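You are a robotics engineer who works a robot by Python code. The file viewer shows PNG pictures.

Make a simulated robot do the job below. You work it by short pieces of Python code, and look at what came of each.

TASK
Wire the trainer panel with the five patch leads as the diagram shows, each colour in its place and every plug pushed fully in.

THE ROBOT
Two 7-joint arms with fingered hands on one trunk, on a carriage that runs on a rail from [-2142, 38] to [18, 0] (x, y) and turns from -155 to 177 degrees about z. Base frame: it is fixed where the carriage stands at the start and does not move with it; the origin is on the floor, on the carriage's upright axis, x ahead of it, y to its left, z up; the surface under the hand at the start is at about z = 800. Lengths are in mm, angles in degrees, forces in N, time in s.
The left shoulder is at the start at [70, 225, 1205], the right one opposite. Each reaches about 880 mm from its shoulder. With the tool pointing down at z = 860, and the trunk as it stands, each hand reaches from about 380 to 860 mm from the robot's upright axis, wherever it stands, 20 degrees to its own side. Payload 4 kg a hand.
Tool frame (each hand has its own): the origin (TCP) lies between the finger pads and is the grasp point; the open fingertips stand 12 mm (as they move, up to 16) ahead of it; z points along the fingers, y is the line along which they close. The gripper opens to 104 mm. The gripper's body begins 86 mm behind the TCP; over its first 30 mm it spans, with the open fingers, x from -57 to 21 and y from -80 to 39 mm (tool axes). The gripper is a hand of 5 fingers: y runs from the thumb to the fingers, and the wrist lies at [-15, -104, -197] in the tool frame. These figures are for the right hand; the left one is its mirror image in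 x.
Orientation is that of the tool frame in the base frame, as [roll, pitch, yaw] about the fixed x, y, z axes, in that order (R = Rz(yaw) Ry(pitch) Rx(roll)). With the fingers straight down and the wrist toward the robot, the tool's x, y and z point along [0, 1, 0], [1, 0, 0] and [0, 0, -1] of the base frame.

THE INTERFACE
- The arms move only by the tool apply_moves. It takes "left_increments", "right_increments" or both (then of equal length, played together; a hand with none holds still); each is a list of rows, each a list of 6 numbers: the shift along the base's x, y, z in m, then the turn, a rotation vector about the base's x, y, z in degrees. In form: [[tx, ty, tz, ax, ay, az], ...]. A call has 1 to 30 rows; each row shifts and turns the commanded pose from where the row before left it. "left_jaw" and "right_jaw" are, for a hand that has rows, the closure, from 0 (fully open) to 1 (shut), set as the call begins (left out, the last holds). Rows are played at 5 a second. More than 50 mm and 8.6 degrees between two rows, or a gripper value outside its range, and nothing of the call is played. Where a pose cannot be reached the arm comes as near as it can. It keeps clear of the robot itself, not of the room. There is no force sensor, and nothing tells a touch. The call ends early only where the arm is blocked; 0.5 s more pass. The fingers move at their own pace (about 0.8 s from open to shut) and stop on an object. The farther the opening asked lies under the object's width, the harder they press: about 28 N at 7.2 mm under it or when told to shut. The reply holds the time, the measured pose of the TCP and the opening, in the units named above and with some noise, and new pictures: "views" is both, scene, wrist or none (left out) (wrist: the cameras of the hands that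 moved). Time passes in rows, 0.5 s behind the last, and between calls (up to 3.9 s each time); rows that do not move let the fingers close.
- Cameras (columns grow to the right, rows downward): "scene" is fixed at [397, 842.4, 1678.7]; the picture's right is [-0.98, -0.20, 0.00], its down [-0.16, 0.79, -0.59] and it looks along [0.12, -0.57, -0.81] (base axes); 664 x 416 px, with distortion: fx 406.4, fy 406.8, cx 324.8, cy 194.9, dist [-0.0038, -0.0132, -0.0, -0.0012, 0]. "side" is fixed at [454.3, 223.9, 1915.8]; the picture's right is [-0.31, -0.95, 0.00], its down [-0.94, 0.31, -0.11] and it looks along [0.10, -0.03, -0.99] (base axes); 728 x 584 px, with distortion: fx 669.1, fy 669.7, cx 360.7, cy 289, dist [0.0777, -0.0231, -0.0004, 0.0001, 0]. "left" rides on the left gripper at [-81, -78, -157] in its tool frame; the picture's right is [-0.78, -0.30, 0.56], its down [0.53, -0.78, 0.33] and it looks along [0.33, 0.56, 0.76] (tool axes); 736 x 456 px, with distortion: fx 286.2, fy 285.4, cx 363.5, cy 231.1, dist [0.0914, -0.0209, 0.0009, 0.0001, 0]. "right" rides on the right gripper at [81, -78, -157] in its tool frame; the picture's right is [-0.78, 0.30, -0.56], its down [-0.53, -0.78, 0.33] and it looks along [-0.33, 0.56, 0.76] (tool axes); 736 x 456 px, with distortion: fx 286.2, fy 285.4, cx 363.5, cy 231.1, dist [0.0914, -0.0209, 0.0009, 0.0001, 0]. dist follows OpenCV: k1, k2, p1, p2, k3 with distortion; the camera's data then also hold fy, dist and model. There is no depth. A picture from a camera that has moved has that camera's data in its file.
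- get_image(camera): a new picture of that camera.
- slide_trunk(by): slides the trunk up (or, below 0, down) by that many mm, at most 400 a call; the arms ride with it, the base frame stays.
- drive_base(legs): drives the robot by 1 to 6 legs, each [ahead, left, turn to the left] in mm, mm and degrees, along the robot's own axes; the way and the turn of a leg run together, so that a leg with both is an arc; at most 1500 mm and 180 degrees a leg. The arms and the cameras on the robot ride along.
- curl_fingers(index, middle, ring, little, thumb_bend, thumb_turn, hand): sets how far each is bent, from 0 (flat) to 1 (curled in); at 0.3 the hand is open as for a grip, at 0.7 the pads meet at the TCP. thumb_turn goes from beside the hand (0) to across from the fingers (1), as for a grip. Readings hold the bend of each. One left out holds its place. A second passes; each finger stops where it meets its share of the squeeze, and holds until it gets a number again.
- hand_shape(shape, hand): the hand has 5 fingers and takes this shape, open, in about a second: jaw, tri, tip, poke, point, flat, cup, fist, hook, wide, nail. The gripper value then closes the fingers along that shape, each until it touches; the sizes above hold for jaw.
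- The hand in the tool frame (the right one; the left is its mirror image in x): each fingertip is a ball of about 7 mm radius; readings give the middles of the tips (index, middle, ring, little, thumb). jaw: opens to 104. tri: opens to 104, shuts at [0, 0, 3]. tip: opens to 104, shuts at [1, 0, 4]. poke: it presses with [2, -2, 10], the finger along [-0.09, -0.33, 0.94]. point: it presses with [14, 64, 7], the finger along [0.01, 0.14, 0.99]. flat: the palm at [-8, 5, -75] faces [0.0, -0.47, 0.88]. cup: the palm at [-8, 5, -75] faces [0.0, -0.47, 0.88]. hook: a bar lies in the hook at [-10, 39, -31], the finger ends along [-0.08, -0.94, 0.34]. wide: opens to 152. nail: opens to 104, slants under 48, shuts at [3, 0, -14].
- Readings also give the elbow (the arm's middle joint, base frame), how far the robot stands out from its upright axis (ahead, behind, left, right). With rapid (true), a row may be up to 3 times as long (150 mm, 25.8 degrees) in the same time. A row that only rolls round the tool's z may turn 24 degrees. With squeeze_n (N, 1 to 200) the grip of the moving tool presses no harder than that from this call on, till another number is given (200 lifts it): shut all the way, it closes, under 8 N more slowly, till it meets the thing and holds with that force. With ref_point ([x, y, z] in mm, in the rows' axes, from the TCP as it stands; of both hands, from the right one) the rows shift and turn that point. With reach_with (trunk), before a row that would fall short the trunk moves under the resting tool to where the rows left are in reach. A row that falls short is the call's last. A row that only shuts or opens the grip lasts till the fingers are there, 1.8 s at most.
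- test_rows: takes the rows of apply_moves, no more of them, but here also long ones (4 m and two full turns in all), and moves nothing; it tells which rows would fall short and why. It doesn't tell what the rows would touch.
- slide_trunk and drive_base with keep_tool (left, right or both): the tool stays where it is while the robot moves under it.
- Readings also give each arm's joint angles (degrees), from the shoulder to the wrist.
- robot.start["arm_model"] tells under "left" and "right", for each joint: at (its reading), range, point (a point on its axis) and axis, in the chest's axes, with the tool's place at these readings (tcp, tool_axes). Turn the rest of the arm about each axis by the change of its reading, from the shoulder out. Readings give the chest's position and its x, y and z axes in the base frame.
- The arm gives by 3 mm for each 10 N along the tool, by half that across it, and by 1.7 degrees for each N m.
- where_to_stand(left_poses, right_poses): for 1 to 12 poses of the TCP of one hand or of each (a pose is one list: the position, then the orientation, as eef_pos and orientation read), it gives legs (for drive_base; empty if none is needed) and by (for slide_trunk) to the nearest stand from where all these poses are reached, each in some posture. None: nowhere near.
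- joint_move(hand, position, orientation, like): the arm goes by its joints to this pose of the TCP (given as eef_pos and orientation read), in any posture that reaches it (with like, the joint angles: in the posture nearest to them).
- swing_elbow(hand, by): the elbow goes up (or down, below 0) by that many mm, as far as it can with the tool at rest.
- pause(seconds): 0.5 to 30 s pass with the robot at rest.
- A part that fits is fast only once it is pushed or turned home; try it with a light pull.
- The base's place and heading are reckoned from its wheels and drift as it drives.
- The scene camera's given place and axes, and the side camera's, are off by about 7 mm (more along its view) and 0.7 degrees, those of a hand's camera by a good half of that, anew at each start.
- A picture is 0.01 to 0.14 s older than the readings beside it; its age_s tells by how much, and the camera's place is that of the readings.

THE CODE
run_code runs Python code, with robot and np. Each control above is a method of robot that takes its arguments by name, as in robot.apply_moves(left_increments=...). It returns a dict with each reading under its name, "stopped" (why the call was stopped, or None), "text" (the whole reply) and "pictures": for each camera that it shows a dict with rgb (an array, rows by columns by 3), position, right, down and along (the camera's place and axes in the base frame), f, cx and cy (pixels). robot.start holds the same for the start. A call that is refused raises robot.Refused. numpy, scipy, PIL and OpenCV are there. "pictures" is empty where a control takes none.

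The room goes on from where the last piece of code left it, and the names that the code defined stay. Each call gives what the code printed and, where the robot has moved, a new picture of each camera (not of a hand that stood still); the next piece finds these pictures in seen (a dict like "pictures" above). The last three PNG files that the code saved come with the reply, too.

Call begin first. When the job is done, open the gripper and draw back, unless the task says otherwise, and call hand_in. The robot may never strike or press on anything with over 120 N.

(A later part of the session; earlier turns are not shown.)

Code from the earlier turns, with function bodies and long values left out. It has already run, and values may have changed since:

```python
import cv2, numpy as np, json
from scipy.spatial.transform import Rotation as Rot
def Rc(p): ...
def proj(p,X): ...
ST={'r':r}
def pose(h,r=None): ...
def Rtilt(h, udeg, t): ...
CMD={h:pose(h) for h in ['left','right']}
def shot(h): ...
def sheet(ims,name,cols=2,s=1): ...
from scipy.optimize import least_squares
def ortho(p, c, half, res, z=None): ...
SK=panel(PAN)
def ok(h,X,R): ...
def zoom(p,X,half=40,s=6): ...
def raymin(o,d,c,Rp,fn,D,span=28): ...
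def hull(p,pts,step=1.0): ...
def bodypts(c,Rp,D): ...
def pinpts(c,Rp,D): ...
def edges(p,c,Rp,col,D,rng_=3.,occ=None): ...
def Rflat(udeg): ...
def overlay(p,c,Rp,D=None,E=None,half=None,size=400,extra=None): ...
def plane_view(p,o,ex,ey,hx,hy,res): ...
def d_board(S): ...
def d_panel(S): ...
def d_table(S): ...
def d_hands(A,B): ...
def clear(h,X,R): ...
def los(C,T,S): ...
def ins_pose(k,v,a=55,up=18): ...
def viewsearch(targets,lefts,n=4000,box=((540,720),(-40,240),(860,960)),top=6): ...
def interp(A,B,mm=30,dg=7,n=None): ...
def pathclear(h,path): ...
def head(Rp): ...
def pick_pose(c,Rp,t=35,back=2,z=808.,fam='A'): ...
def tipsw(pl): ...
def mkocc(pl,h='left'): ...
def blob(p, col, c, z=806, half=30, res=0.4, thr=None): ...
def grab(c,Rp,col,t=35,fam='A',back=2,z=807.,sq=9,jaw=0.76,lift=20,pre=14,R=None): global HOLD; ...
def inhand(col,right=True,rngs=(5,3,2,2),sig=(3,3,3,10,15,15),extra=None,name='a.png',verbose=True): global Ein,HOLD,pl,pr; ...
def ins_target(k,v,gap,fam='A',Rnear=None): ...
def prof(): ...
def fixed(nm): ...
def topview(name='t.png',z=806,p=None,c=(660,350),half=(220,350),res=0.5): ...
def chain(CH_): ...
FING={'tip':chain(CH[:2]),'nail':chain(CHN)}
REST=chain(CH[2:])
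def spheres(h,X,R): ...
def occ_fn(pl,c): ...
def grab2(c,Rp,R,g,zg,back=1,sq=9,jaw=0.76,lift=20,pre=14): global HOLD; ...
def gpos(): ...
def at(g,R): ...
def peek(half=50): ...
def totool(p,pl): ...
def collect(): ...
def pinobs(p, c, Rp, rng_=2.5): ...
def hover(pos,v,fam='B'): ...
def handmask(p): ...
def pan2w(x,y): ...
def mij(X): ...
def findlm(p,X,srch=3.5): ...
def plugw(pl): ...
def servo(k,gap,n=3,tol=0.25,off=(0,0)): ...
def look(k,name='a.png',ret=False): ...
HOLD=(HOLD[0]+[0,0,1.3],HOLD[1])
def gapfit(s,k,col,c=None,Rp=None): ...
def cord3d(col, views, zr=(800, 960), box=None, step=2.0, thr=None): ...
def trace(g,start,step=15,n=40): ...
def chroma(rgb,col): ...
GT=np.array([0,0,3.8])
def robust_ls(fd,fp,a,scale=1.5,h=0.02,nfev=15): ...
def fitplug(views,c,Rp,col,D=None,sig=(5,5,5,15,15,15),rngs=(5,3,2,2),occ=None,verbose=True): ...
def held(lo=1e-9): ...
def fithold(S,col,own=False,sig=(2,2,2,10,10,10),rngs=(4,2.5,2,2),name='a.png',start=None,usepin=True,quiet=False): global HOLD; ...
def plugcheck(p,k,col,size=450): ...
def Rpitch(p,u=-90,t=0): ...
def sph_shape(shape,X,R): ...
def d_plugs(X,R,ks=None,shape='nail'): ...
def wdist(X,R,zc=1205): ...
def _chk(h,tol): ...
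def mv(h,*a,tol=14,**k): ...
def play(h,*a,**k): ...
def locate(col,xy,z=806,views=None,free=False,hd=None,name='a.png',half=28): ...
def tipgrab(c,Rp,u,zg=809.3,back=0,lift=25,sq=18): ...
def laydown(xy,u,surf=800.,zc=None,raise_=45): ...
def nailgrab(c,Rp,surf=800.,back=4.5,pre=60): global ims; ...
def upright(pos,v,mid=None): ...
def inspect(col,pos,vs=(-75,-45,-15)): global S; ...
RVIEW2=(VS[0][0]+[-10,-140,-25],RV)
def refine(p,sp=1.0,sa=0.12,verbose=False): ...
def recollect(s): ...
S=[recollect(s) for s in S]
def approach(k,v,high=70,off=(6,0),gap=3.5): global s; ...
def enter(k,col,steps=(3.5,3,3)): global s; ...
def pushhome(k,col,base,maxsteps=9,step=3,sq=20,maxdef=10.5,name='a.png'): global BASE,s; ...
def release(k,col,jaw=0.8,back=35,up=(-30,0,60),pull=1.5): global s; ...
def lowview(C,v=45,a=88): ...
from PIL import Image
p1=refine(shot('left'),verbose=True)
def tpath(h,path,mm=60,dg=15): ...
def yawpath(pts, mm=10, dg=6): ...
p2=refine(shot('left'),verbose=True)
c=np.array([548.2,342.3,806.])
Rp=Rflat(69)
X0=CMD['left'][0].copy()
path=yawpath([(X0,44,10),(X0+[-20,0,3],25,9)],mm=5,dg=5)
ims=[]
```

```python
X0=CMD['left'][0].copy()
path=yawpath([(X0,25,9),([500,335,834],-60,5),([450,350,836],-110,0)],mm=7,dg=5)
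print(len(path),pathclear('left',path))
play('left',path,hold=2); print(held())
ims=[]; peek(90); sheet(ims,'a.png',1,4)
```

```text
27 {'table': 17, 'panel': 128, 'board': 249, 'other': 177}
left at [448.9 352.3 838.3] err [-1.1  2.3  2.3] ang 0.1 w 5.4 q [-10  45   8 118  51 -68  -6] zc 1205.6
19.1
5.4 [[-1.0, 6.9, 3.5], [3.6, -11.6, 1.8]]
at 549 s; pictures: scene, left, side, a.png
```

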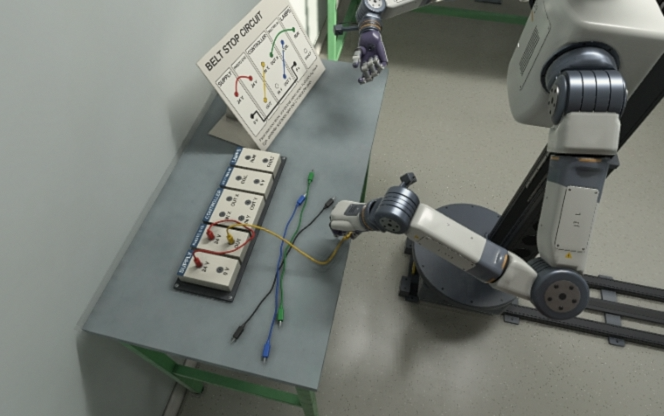

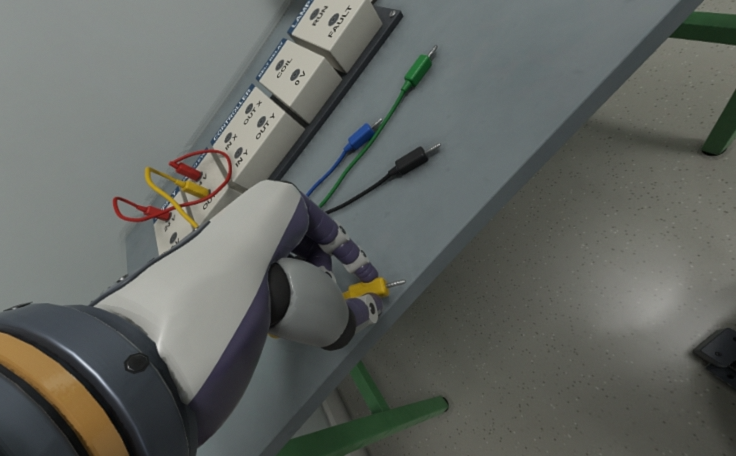

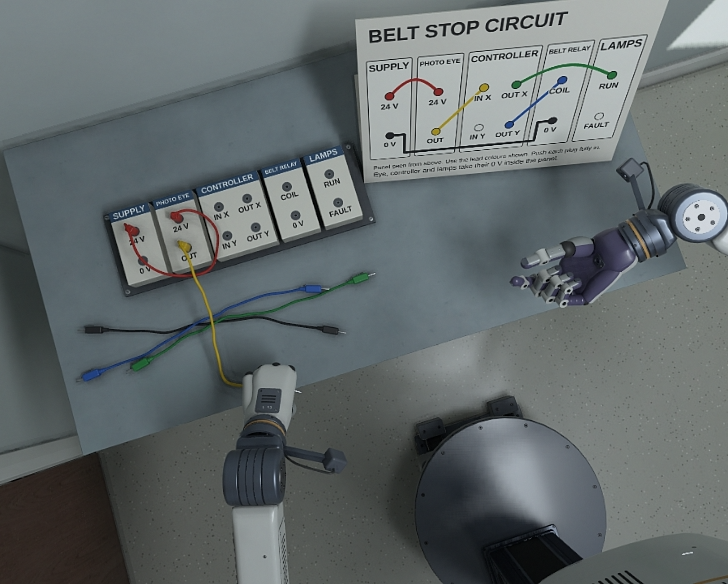

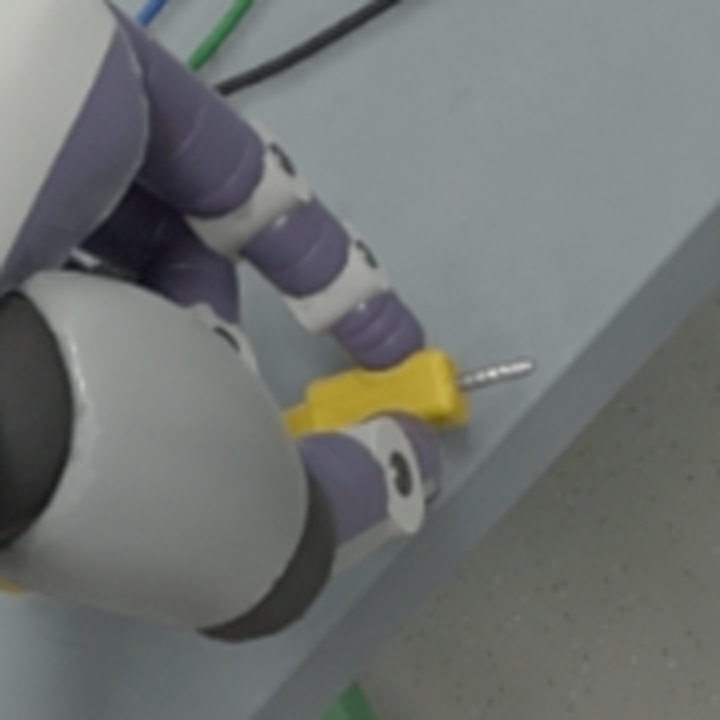

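```python
X0=CMD['left'][0].copy()
pts=[(X0,-110,0),([412,400,836],-150,0),([412,470,836],-175,0),([440,540,836],-190,0)]
print(tpath('left',yawpath(pts+[([497,530,812],-195,0)],mm=40,dg=10)))
path=yawpath(pts,mm=8,dg=5)
print(len(path),pathclear('left',path))
play('left',path,hold=2); print(held())
```

```text
(11, 'every row is in reach\nleft fingertips at the last pose, as now bent (base frame): [[494.0, 525.0, 811.0], [505.0, 532.0, 873.0], [522.0, 530.0, 880.0], [535.0, 529.0, 886.0], [504.0, 543.0, 813.0]]')
27 {'table': 25, 'panel': 181, 'board': 335, 'other': 333}
left at [440.1 542.7 838.3] err [0.1 2.7 2.3] ang 0.28 w 4.8 q [  30   57  -14   55   88 -108 -117] zc 1205.6
19.7
at 555 s; pictures: scene, left, side
```

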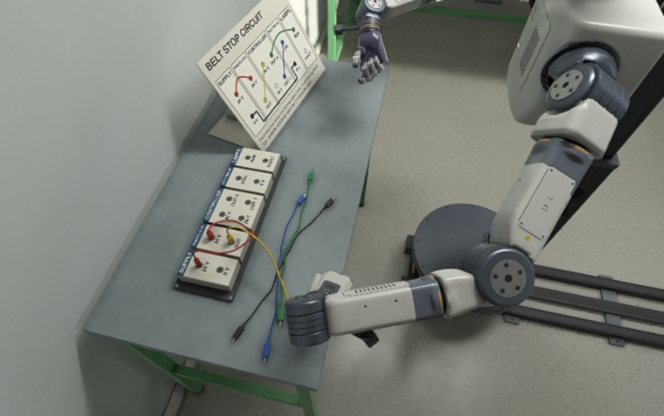

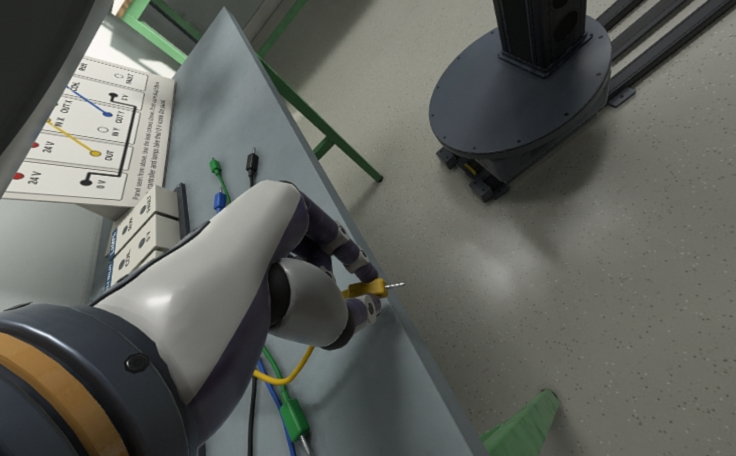

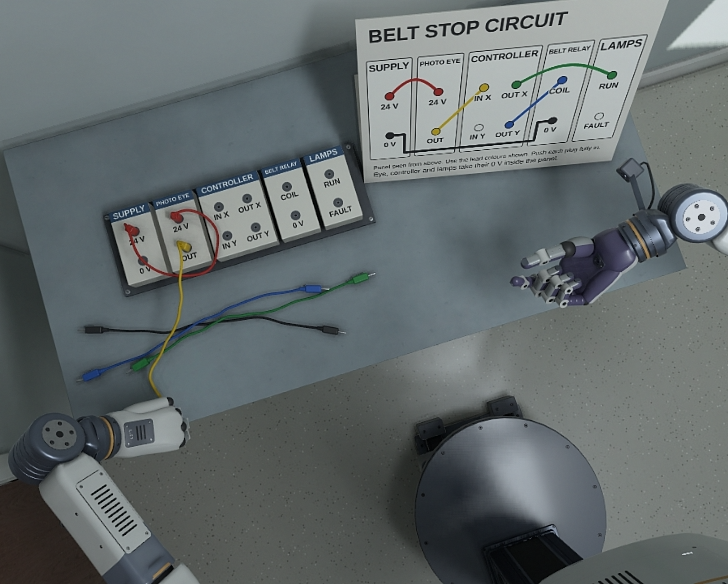

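```python
X0=CMD['left'][0].copy()
pts=[(X0,-190,0),([486,552,826],-195,0)]
print(tpath('left',yawpath(pts+[([486,552,810],-195,0)],mm=40,dg=10)))
play('left',yawpath(pts,mm=7,dg=5),hold=2); print(held())
e=ST['r']['left_eef_pos'] if 'left_eef_pos' in ST['r'] else None
x,_=pose('left'); dz=x[2]-CMD['left'][0][2]
mv('left',[486,552,814.2-dz],mm=4,hold=3,quiet=True); ims=[]; peek(90)
mv('left',jaw=0.76,hold=5,quiet=True); peek(90)
mv('left',d=[0,0,50],mm=9,hold=2); peek(90); sheet(ims,'a.png',3,2)
```

```text
(3, 'every row is in reach\nleft fingertips at the last pose, as now bent (base frame): [[483.0, 547.0, 809.0], [494.0, 554.0, 871.0], [511.0, 552.0, 878.0], [523.0, 550.0, 884.0], [494.0, 564.0, 811.0]]')
left at [486.6 555.2 830. ] err [0.6 3.2 4. ] ang 0.37 w 4.7 q [  53   48  -26   28   75 -110 -133] zc 1205.6
19.8
4.7 [[-1.0, 6.9, 3.5], [4.0, -12.2, 1.9]]
26.0 [[0.1, 20.4, 5.0], [0.2, -20.5, 2.7]]
left at [486.1 554.  861. ] err [0.1 2.  0.8] ang 0.25 w 26.0 q [  52   50  -23   34   76 -114 -129] el [ 255  481 1081] zc 1205.6
26.0 [[0.1, 20.4, 5.0], [0.2, -20.5, 2.7]]
at 563 s; pictures: scene, left, side, a.png
```

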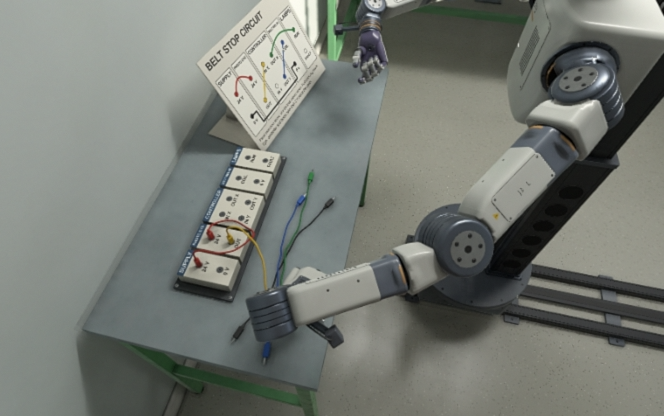

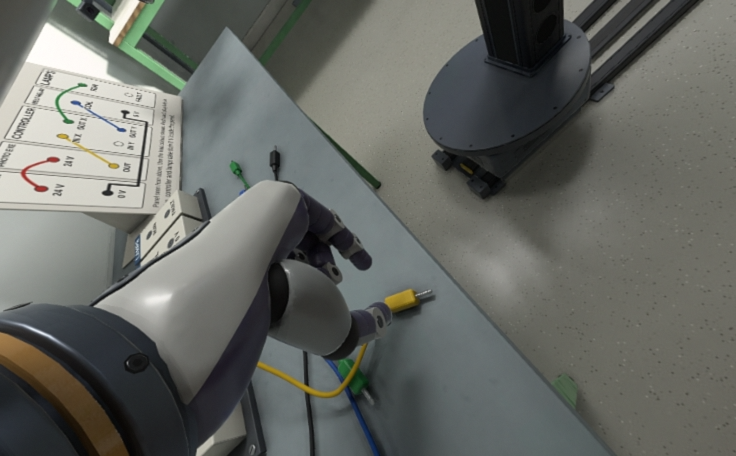

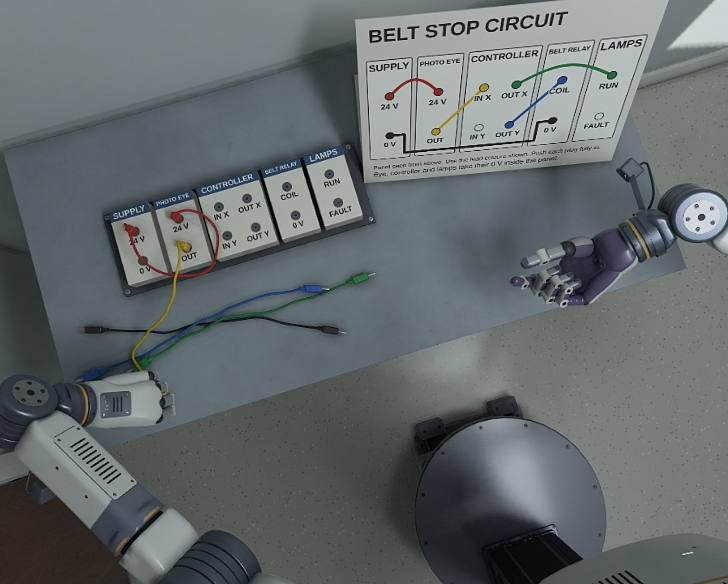

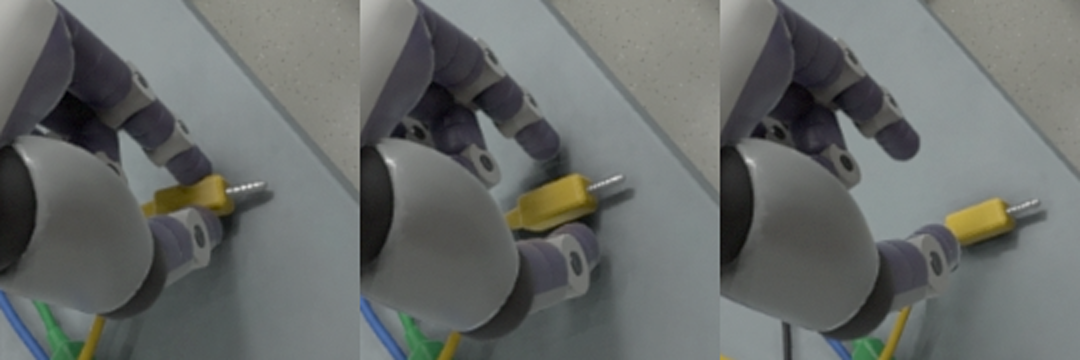

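```python
X0=CMD['left'][0].copy()
pts=[(X0,-195,0),([460,560,900],-150,0),([470,620,900],-90,0)]
path=yawpath(pts,mm=20,dg=7); print(len(path),pathclear('left',path)); play('left',path,hold=3)
p1=refine(shot('left'),verbose=True)
c,Rp=locate('y',(490,558),views=[p1])
im,X=ortho(p1,[520,560,804],(80,110),0.25); Image.fromarray(np.clip(255*(im/255.)**0.7,0,255).astype(np.uint8)).save('b.png')
```

```text
16 {'table': 55, 'panel': 160, 'board': 453, 'other': 518}
left at [470.2 622.7 902.5] err [0.2 2.7 2.5] ang 0.32 w 26.0 q [ -9  63  24  84  72 -64 -17] zc 1205.0
refine left 1 socks 7 all; X [470.  622.1 903.1] X-cmd [0.  2.1 3.1] d [0.03, 0.24, -0.18, 0.05, 0.03, -0.01] rms px 0.06
y c [490.9 555.3 806. ] head 156.9 pitch -0.0 roll -5.8 n [68] bias -0.18
at 567 s; pictures: scene, left, side, a.png, b.png
```

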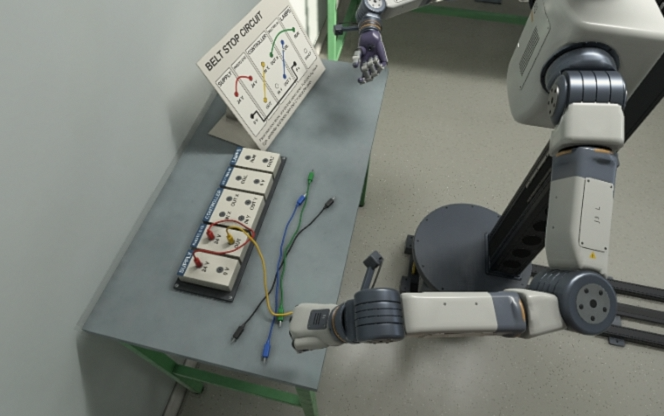

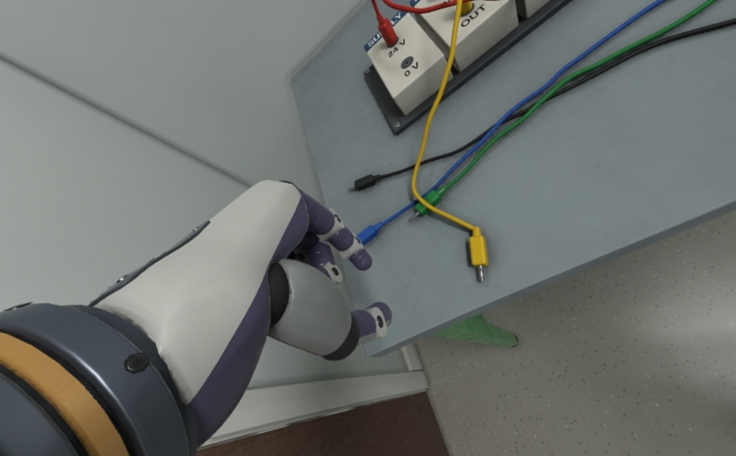

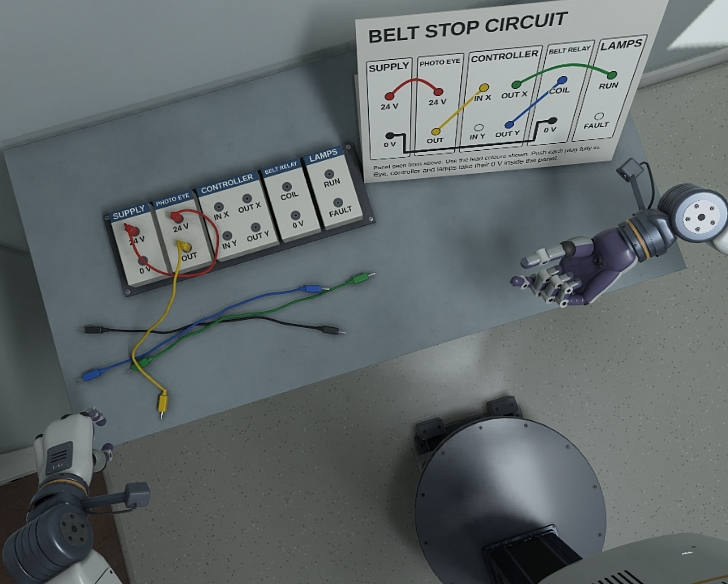

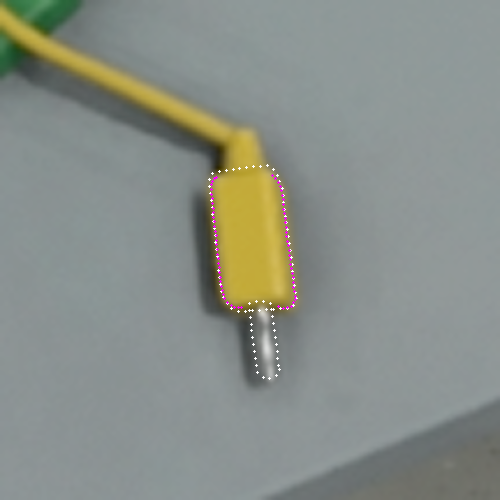

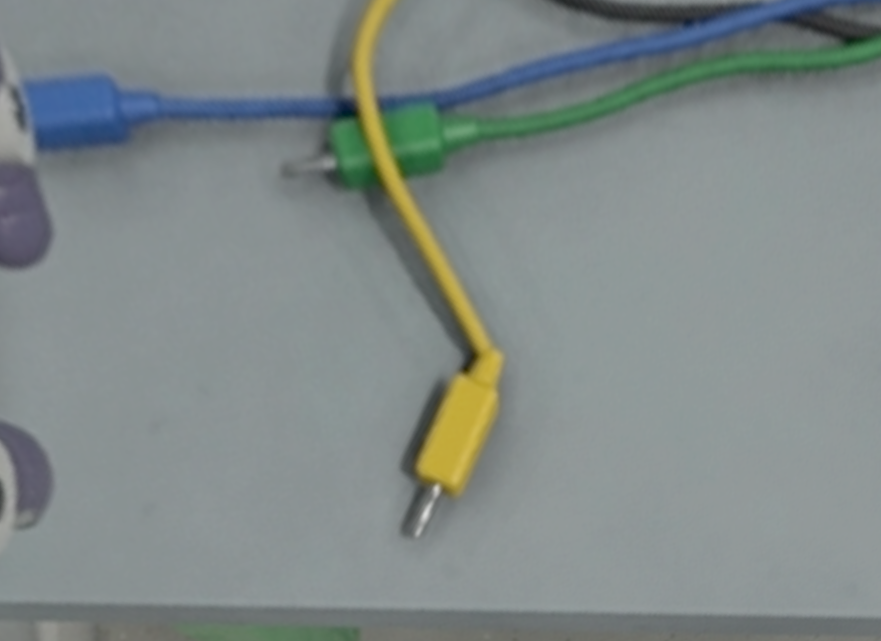

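```python
pS=fixed('side'); pC=fixed('scene')
g=cord3d('y',[p1,pS,pC],box=((470,740),(400,620)),zr=(798,940),step=1.5,thr=20); print(len(g))
g=g[np.linalg.norm(g-c,axis=1)>35]
tr=trace(g,[520,551,806],step=15,n=30); print(tr.round().astype(int).tolist())
for u,t in ((-23,-50),(-30,-50),(-23,-45)):
    R=Rtilt('left',u,t); T_=at(c+[0,0,3],R); S_=sph_shape('nail',*T_)
    d=np.linalg.norm(S_[:,None,:3]-tr[None],axis=2)-S_[:,None,3]
    print(u,t,'cord clear',d.min(0).round().astype(int).tolist(),clear('left',*T_),wdist(*T_))
    print('  ',tpath('left',interp(CMD['left'],at(c+[0,0,60],R),mm=30,dg=8)+[T_])[1][:230])
```

```text
5249
[[520, 551, 806]]
-23 -50 cord clear [23] {'table': -8, 'panel': 37, 'board': 295, 'other': 368} 595
   every row is in reach
left fingertips at the last pose, as now bent (base frame): [[485.0, 582.0, 802.0], [506.0, 547.0, 841.0], [502.0, 546.0, 859.0], [498.0, 545.0, 872.0], [470.0, 544.0, 802.0]]
-30 -50 cord clear [21] {'table': -8, 'panel': 54, 'board': 291, 'other': 357} 577
   every row is in reach
left fingertips at the last pose, as now bent (base frame): [[487.0, 583.0, 801.0], [504.0, 545.0, 841.0], [499.0, 544.0, 859.0], [496.0, 544.0, 871.0], [467.0, 547.0, 802.0]]
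-23 -45 cord clear [23] {'table': -10, 'panel': 43, 'board': 301, 'other': 370} 582
   every row is in reach
left fingertips at the last pose, as now bent (base frame): [[485.0, 583.0, 800.0], [503.0, 549.0, 843.0], [497.0, 548.0, 860.0], [493.0, 547.0, 872.0], [470.0, 544.0, 801.0]]
at 567 s; pictures: scene, side
```

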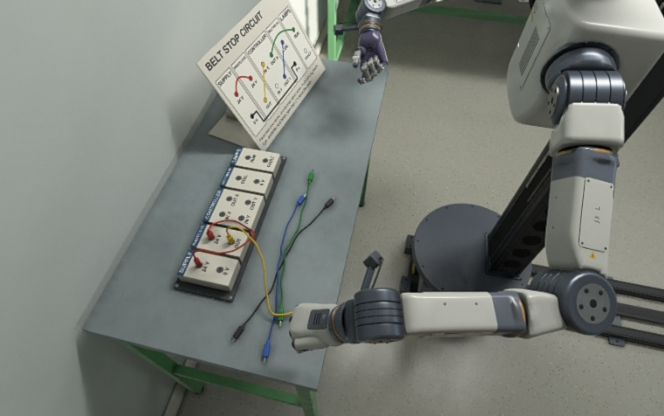

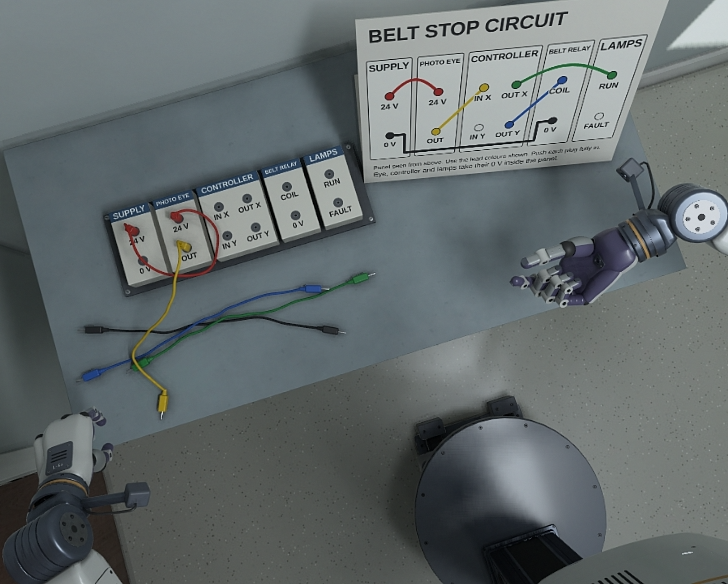

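```python
g=cord3d('y',[p1,pS,pC],box=((530,740),(400,620)),zr=(798,940),step=1.5,thr=18); print(len(g),g.min(0),g.max(0))
pts_=[]
for x in range(535,720,15):
    m=np.abs(g[:,0]-x)<2
    if m.any(): pts_.append(np.median(g[m],0))
tr=np.array(pts_); print(tr.round().astype(int).tolist())
for u,t in ((-23,-50),(-30,-50)):
    R=Rtilt('left',u,t); T_=at(c+[0,0,3],R); S_=sph_shape('nail',*T_)
    d=np.linalg.norm(S_[:,None,:3]-tr[None],axis=2)-S_[:,None,3]
    print(u,t,'cord clear',d.min(0).round().astype(int).tolist())
print(FING['nail'],REST)
```

```text
5715 [534.5 433.  799.5] [728. 580. 915.]
[[536, 564, 812], [550, 571, 813], [564, 577, 814], [581, 576, 820], [596, 552, 838], [610, 508, 873], [626, 480, 897], [640, 466, 902], [701, 450, 866], [714, 442, 846]]
-23 -50 cord clear [14, 14, 22, 30, 30, 36, 35, 38, 72, 81]
-30 -50 cord clear [12, 11, 21, 32, 32, 42, 50, 55, 93, 101]
[[ -3.   14.  -13.5   7. ]
 [ -3.   17.8 -14.    7.2]
 [ -3.   21.6 -14.5   7.4]
 [ -3.   25.4 -15.    7.6]
 [ -3.   29.2 -15.5   7.8]
 [ -3.   33.  -16.    8. ]
 [ -3.   33.  -16.    8. ]
 [ -3.2  35.6 -20.    8.2]
 [ -3.4  38.2 -24.    8.4]
 [ -3.6  40.8 -28.    8.6]
 [ -3.8  43.4 -32.    8.8]
 [ -4.   46.  -36.    9. ]
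 [ -4.   46.  -36.    9. ]
 [ -4.5  43.8 -40.9   9.4]
 [ -5.   41.5 -45.8   9.8]
 [ -5.5  39.2 -50.6  10.1]
 [ -6.   37.  -55.5  10.5]
 [ -6.5  34.8 -60.4  10.9]
 [ -7.   32.5 -65.2  11.2]
 [ -7.5  30.2 -70.1  11.6]
 [ -8.   28.  -75.   12. ]
 [ -2.  -14.  -15.    7.6]
 [ -2.2 -18.2 -16.    7.9]
 [ -2.4 -22.4 -17.    8.2]
 [ -2.6 -26.6 -18.    8.4]
 [ -2.8 -30.8 -19.    8.7]
 [ -3.  -35.  -20.    9. ]
 [ -3.  -35.  -20.    9. ]
 [ -3.3 -35.7 -24.6   9.4]
 [ -3.6 -36.4 -29.1   9.9]
 [ -3.9 -37.1 -33.7  10.3]
 [ -4.1 -37.9 -38.3  10.7]
 [ -4.4 -38.6 -42.9  11.1]
 [ -4.7 -39.3 -47.4  11.6]
 [ -5.  -40.  -52.   12. ]
 [ -5.  -40.  -52.   12. ]
 [ -5.  -37.5 -58.3  12.8]
 [ -5.  -35.  -64.7  13.7]
 [ -5.  -32.5 -71.   14.5]
 [ -5.  -30.  -77.3  15.3]
 [ -5.  -27.5 -83.7  16.2]
 [ -5.  -25.  -90.   17. ]] [[  12.    32.   -75.    10. ]
 [  12.7   32.   -69.8    9.9]
 [  13.3   32.   -64.6    9.8]
 [  14.    32.   -59.3    9.7]
 [  14.7   32.   -54.1    9.6]
 [  15.3   32.   -48.9    9.4]
 [  16.    32.   -43.7    9.3]
 [  16.7   32.   -38.4    9.2]
 [  17.3   32.   -33.2    9.1]
 [  18.    32.   -28.     9. ]
 [  18.    32.   -28.     9. ]
 [  17.3   28.   -28.     8.8]
 [  16.7   24.   -28.     8.7]
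 [  16.    20.   -28.     8.5]
 [  15.3   16.   -28.     8.3]
 [  14.7   12.   -28.     8.2]
 [  14.     8.   -28.     8. ]
 [  14.     8.   -28.     8. ]
 [  13.2    6.   -31.2    7.8]
 [  12.3    4.   -34.3    7.7]
 [  11.5    2.   -37.5    7.5]
 [  10.7    0.   -40.7    7.3]
 [   9.8   -2.   -43.8    7.2]
 [   9.    -4.   -47.     7. ]
 [  30.    28.   -78.    10. ]
 [  30.5   28.   -73.     9.9]
 [  31.    28.   -68.     9.8]
 [  31.5   28.   -63.     9.6]
 [  32.    28.   -58.     9.5]
 [  32.5   28.   -53.     9.4]
 [  33.    28.   -48.     9.2]
 [  33.5   28.   -43.     9.1]
 [  34.    28.   -38.     9. ]
 [  34.    28.   -38.     9. ]
 [  33.2   23.4  -38.     8.8]
 [  32.4   18.8  -38.     8.6]
 [  31.6   14.2  -38.     8.4]
 [  30.8    9.6  -38.     8.2]
 [  30.     5.   -38.     8. ]
 [  30.     5.   -38.     8. ]
 [  29.2    3.   -40.8    7.8]
 [  28.3    1.   -43.7    7.7]
 [  27.5   -1.   -46.5    7.5]
 [  26.7   -3.   -49.3    7.3]
 [  25.8   -5.   -52.2    7.2]
 [  25.    -7.   -55.     7. ]
 [  48.    20.   -85.    10. ]
 [  47.8   20.2  -80.6    9.8]
 [  47.5   20.5  -76.2    9.5]
 [  47.2   20.8  -71.9    9.2]
 [  47.    21.   -67.5    9. ]
 [  46.8   21.2  -63.1    8.8]
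 [  46.5   21.5  -58.8    8.5]
 [  46.2   21.8  -54.4    8.2]
 [  46.    22.   -50.     8. ]
 [  46.    22.   -50.     8. ]
 [  44.8   18.2  -49.6    8. ]
 [  43.6   14.4  -49.2    8. ]
 [  42.4   10.6  -48.8    8. ]
 [  41.2    6.8  -48.4    8. ]
 [  40.     3.   -48.     8. ]
 [  40.     3.   -48.     8. ]
 [  39.4    0.8  -50.8    7.8]
 [  38.8   -1.4  -53.6    7.6]
 [  38.2   -3.6  -56.4    7.4]
 [  37.6   -5.8  -59.2    7.2]
 [  37.    -8.   -62.     7. ]
 [   0.    15.   -88.    22. ]
 [   0.8    4.2  -95.    23. ]
 [   1.7   -6.7 -102.    24. ]
 [   2.5  -17.5 -109.    25. ]
 [   3.3  -28.3 -116.    26. ]
 [   4.2  -39.2 -123.    27. ]
 [   5.   -50.  -130.    28. ]
 [  35.    12.   -90.    20. ]
 [  33.6    3.1  -95.7   21.1]
 [  32.1   -5.7 -101.4   22.3]
 [  30.7  -14.6 -107.1   23.4]
 [  29.3  -23.4 -112.9   24.6]
 [  27.9  -32.3 -118.6   25.7]
 [  26.4  -41.1 -124.3   26.9]
 [  25.   -50.  -130.    28. ]
 [  15.   -65.  -145.    42. ]
 [  15.   -78.  -162.3   47.3]
 [  15.   -91.  -179.7   52.7]
 [  15.  -104.  -197.    58. ]
 [ -82.   -77.  -165.    22. ]
 [ -76.5  -77.2 -165.    19. ]
 [ -71.   -77.5 -165.    16. ]
 [ -65.5  -77.8 -165.    13. ]
 [ -60.   -78.  -165.    10. ]
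 [ -60.   -78.  -165.    10. ]
 [ -54.5  -78.2 -165.    10. ]
 [ -49.1  -78.4 -165.    10. ]
 [ -43.6  -78.5 -165.    10. ]
 [ -38.2  -78.7 -165.    10. ]
 [ -32.7  -78.9 -165.    10. ]
 [ -27.3  -79.1 -165.    10. ]
 [ -21.8  -79.3 -165.    10. ]
 [ -16.4  -79.5 -165.    10. ]
 [ -10.9  -79.6 -165.    10. ]
 [  -5.5  -79.8 -165.    10. ]
 [   0.   -80.  -165.    10. ]]
at 567 s; pictures: none, as the robot has not moved
```

```python
nailgrab(c,Rp,surf=800.); sheet(ims,'a.png',1,5)
```

```text
{'table': 58, 'panel': 62, 'board': 307, 'other': 364} {'table': 1, 'panel': 37, 'board': 295, 'other': 368}
left at [479.4 562.9 862.1] err [-0.2  1.9  3.7] ang 0.25 w 23.8 q [  38   39  -29   68   -9 -115   41] zc 1206.7
pose error [1.2 1.9 4.1] socks 0
down   23.8 [-2.1, 18.7, -14.4] [-2.1, -19.5, -14.9]
  z short by 0.1
closed 7.9 [-3.9, 9.9, -14.0] [-3.6, -12.6, -14.8]
lifted 7.9 [-3.9, 9.9, -14.0] [-3.6, -12.6, -14.8]
held 22.5
7.9 [[-3.9, 9.9, -14.0], [-3.6, -12.6, -14.8]]
at 578 s; pictures: scene, left, side, a.png
```

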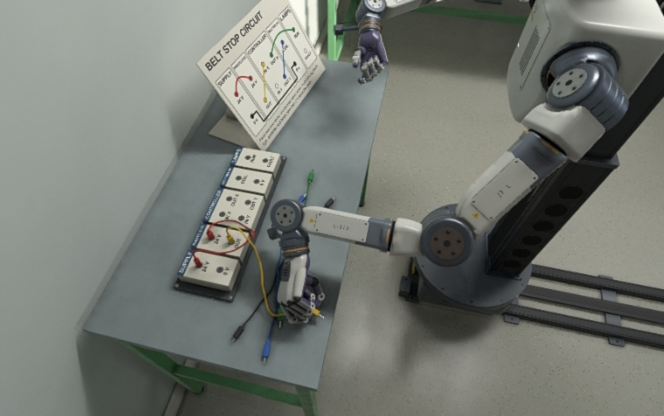

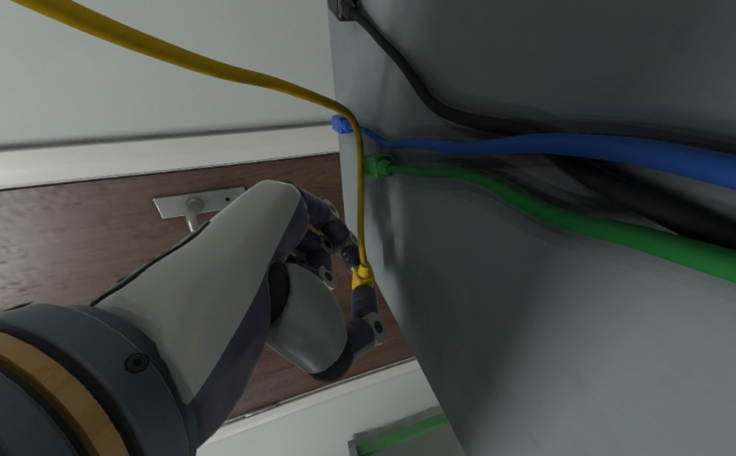

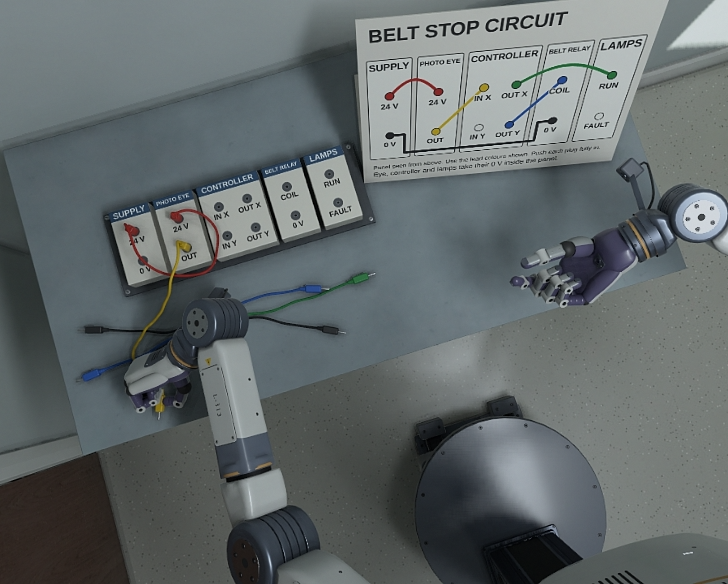

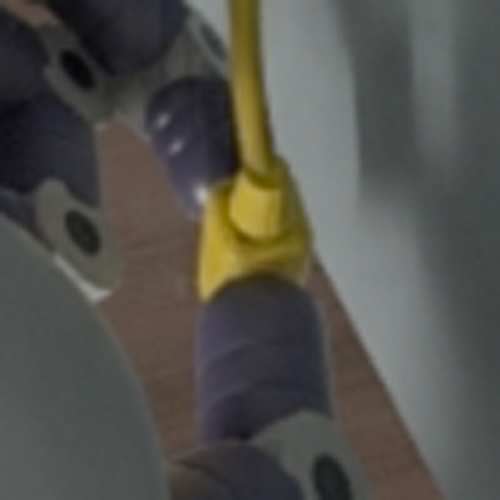

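```python
mv('left',d=[0,0,15],mm=8,quiet=True)
upright([690,310,885],-45,mid=[520,470,905])
path=interp(CMD['right'],RVIEW2); print(pathclear('right',path)); play('right',path,hold=3)
inspect('y',[690,310,885])
```

```text
{'table': 41, 'panel': 60, 'board': 197, 'other': 283}
6.7 [[-3.0, 10.6, -13.2], [-3.6, -12.6, -14.8]]
left at [694.5 309.  907.2] err [0.7 1.7 3.3] ang 0.14 w 6.7 q [ 26  17   1  91  13 -65  58] zc 1206.6
6.7 [[-3.0, 10.6, -13.2], [-3.6, -12.6, -14.8]]
{'table': 69, 'panel': 121, 'board': 60, 'other': 163}
right at [566.6 128.8 929.1] err [-2.1 -2.1  0.6] ang 0.28 w 25.3 q [ 53  17 -68  68 -55  53 -55] zc 1206.7
hold [-1.9 -0.4 -8.8] [0.522, -0.127, 0.844] tip [12.2 -3.9 14. ] sd [0.2, 0.28, 0.67] n [27, 39, 41] marks [(25, 10), (33, 9), (37, 9)] pin [(0.1, 4.0), (-1.85, 3.9), None] tips in plug [[-5.7, -8.3, 4.5], [-3.8, 13.0, -1.5]]
at 595 s; pictures: scene, right, left, side, a.png
```

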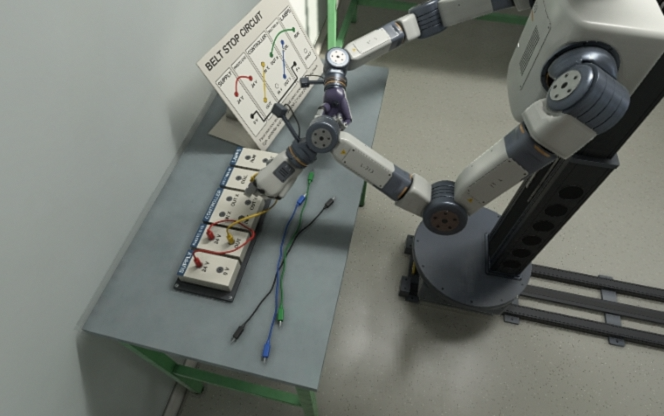

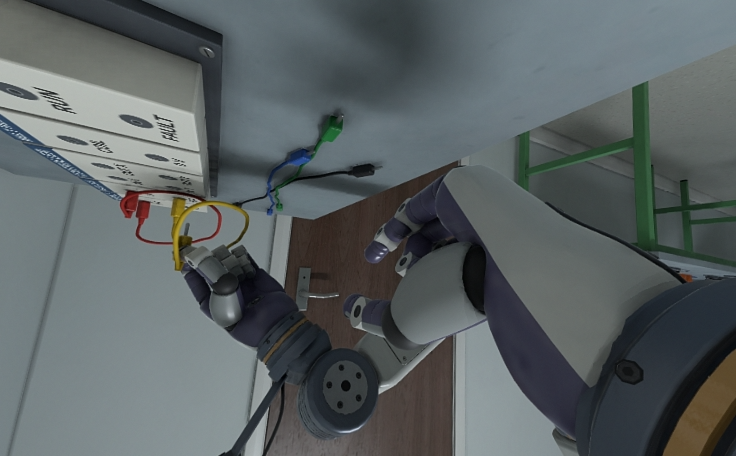

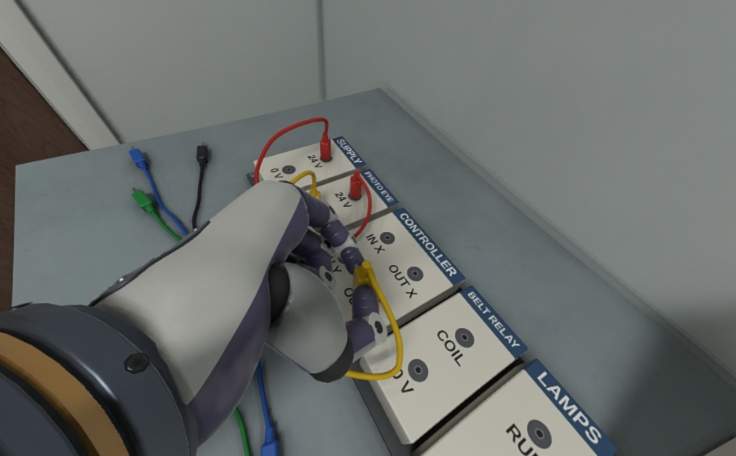

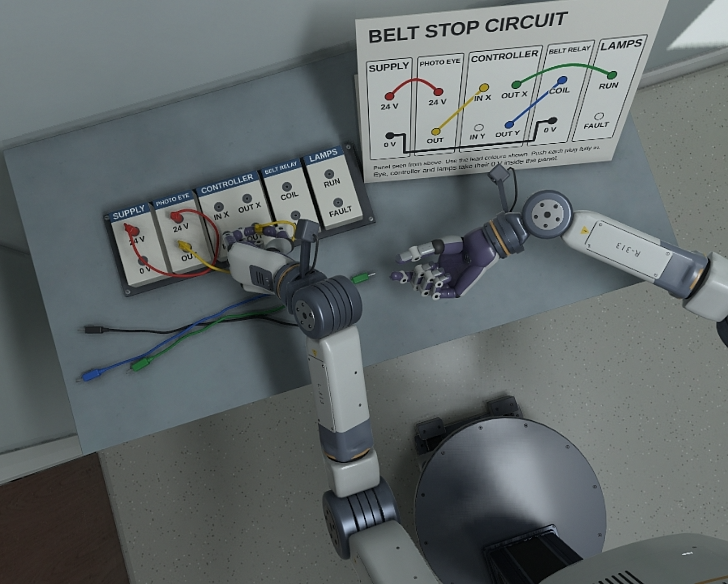

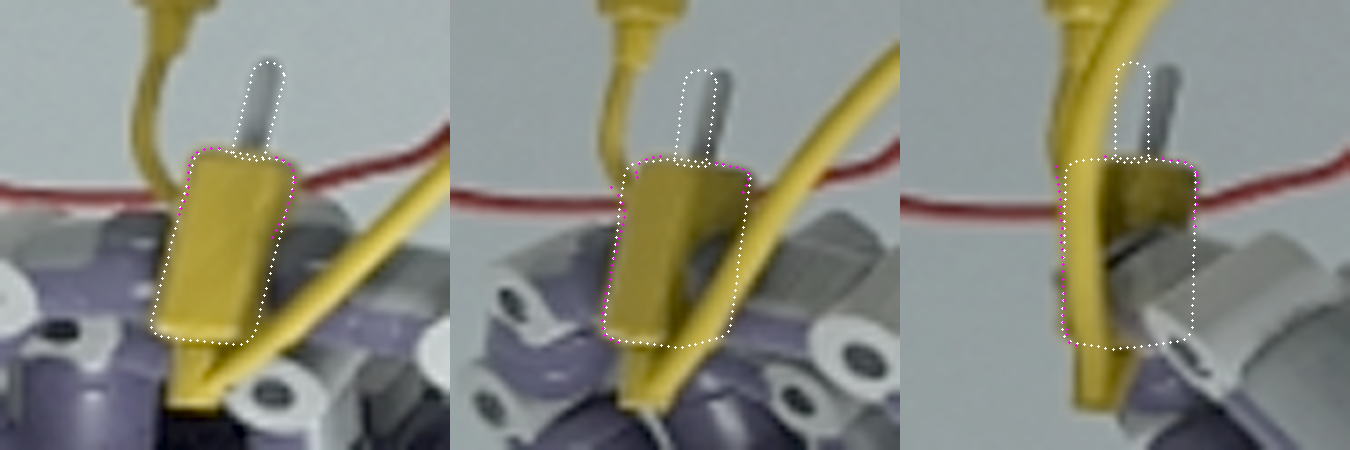

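```python
def unzoom(p,c,Rp,xy,size=450):
    half=int(max(16,34*p['f']/max(30,((c-p['position'])@Rc(p)[2])))); s_=size/(2*half)
    _,(x0,y0,s_)=zoom(p,c+Rp[:,0]*3,half,s_)
    return (np.array(xy,float)+.5)/s_-.5+[x0,y0]
picks=[[(268,60),(251,152),(197,407)],[(272,69),(253,160),(193,409)],[(270,64),(258,157),(200,409)]]
c0,R0=HOLD
UV=[[unzoom(s_['r'],c0,R0,q) for q in pk] for s_,pk in zip(S,picks)]
def resid(a):
    c=c0+a[:3]; Rp=R0@Rot.from_rotvec([0,a[3],a[4]],degrees=True).as_matrix()
    return np.concatenate([(proj(s_['r'],[c+Rp[:,0]*27,c+Rp[:,0]*13,c-Rp[:,0]*22])-np.array(uv)).ravel() for s_,uv in zip(S,UV)])
f=least_squares(resid,np.zeros(5)); a=f.x; print(a,f.fun.round(1))
cs=c0+a[:3]; Rs=R0@Rot.from_rotvec([0,a[3],a[4]],degrees=True).as_matrix(); print(cs,Rs[:,0].round(3).tolist(),cs+Rs[:,0]*27)
sheet([overlay(s_['r'],cs,Rs,size=450) for s_ in S]+[overlay(S[-1]['l'],cs,Rs,size=450)],'a.png',4)
```

```text
[  0.3  -0.6  -0.1 -11.7  -1.8] [ 0.1  0.2 -0.3  0.6 -0.2 -0.9  0.1  0.3 -0.1  0.5  0.8 -1.   0.3  0.2 -0.8  0.5 -0.3 -0.4]
[-1.6 -1.1 -8.9] [0.669, -0.024, 0.743] [16.4 -1.7 11.2]
at 595 s; pictures: a.png
```

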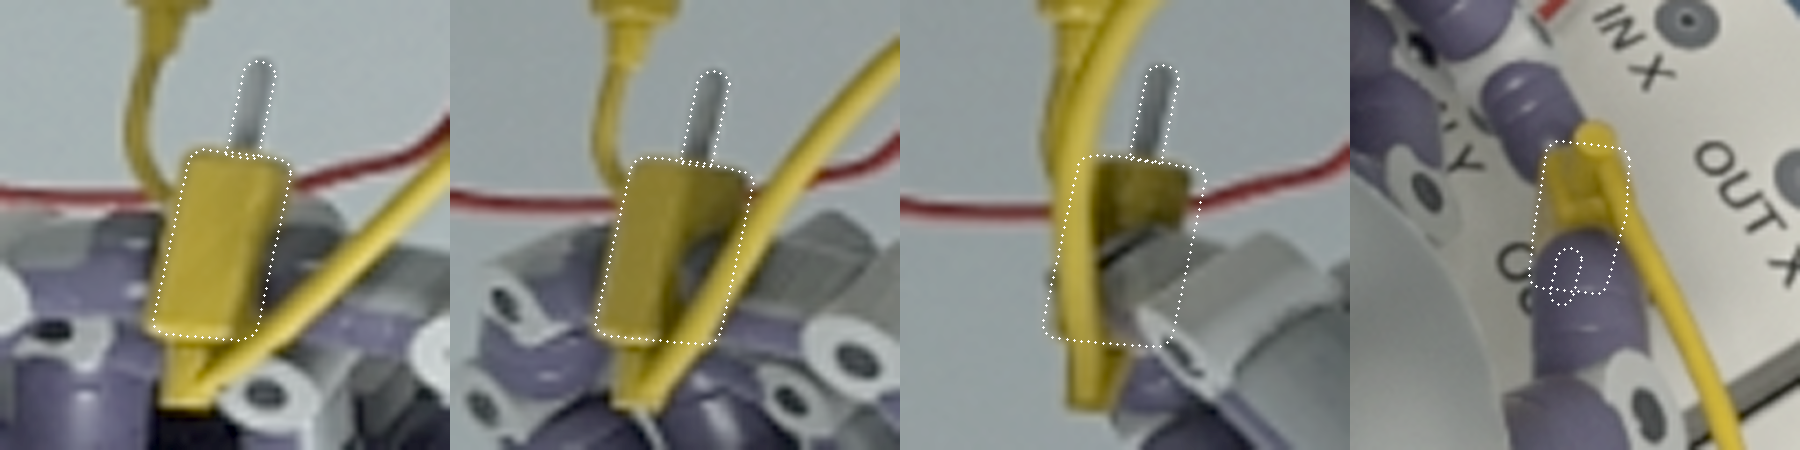

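```python
def square(u):
    u=np.array(u,float); u/=np.linalg.norm(u); y=np.array([0,-1.,0]); y-=u*(y@u); y/=np.linalg.norm(y); return np.column_stack([u,y,np.cross(u,y)])
fithold(S,'y',start=(cs,square(Rs[:,0])),sig=(.7,.7,.7,5,2,2),rngs=(1.5,1.5,1.5));
```

```text
hold [-1.8 -1.1 -8.4] [0.668, -0.032, 0.744] tip [16.2 -1.9 11.7] sd [0.19, 0.28, 0.29] n [29, 39, 31] marks [(25, 10), (33, 9), (37, 9)] pin [(-0.0, 4.0), (-0.1, 3.8), (-0.05, 3.7)] tips in plug [[-4.9, -10.2, 3.6], [-4.8, 12.1, 2.9]]
at 595 s; pictures: a.png
```

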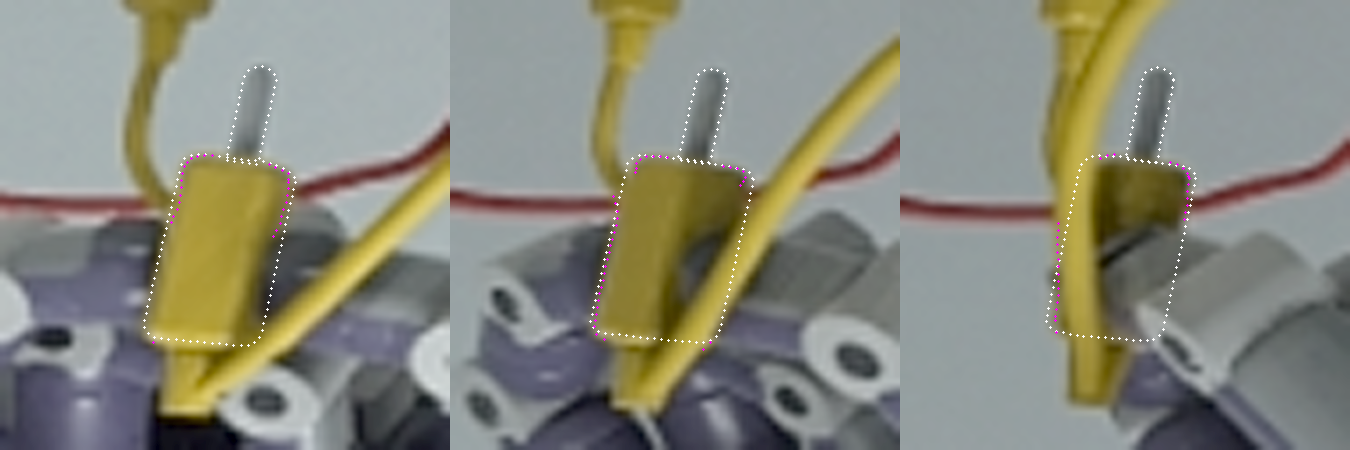

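```python
for v in (0,5,10,15):
    T_=hover(SK['INX']+[0,0,-14],v); print(v,d_plugs(*T_),clear('left',*T_),wdist(*T_))
approach('INX',5,high=70,off=(6,-8))
```

```text
0 {'S24': 80, 'POUT': 21, 'P24': 12} {'table': 45, 'panel': 3, 'board': 174, 'other': 83} 602
5 {'S24': 83, 'POUT': 21, 'P24': 16} {'table': 45, 'panel': 3, 'board': 161, 'other': 77} 610
10 {'S24': 86, 'POUT': 20, 'P24': 19} {'table': 45, 'panel': 3, 'board': 147, 'other': 73} 620
15 {'S24': 89, 'POUT': 19, 'P24': 23} {'table': 45, 'panel': 3, 'board': 133, 'other': 72} 631
{'table': 114, 'panel': 74, 'board': 186, 'other': 102} {'table': 66, 'panel': 24, 'board': 170, 'other': 84} {'S24': 83, 'POUT': 21, 'P24': 16}
left at [770.1 376.  871.1] err [0.6 3.6 2.8] ang 0.41 w 6.4 q [ 45  12 -17  56 -29 -72 122] el [321 289 982] zc 1205.1
  tip-socket [1.4, 2.88, 10.18] axis [0.001, -0.004] marks 15
  tip-socket [-0.48, 0.37, 4.03] axis [0.001, -0.005] marks 17
  tip-socket [-0.26, -0.59, 3.01] axis [0.001, -0.004] marks 19
  tip-socket [0.78, -0.45, 3.01] axis [0.001, -0.004] marks 19
  model tip [0.78, -0.45, 3.01] right pin off None w 6.4 [[-3.2, 9.1, -13.3], [-2.1, -12.3, -14.8]] (19, 8)
at 604 s; pictures: scene, left, side, a.png
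```

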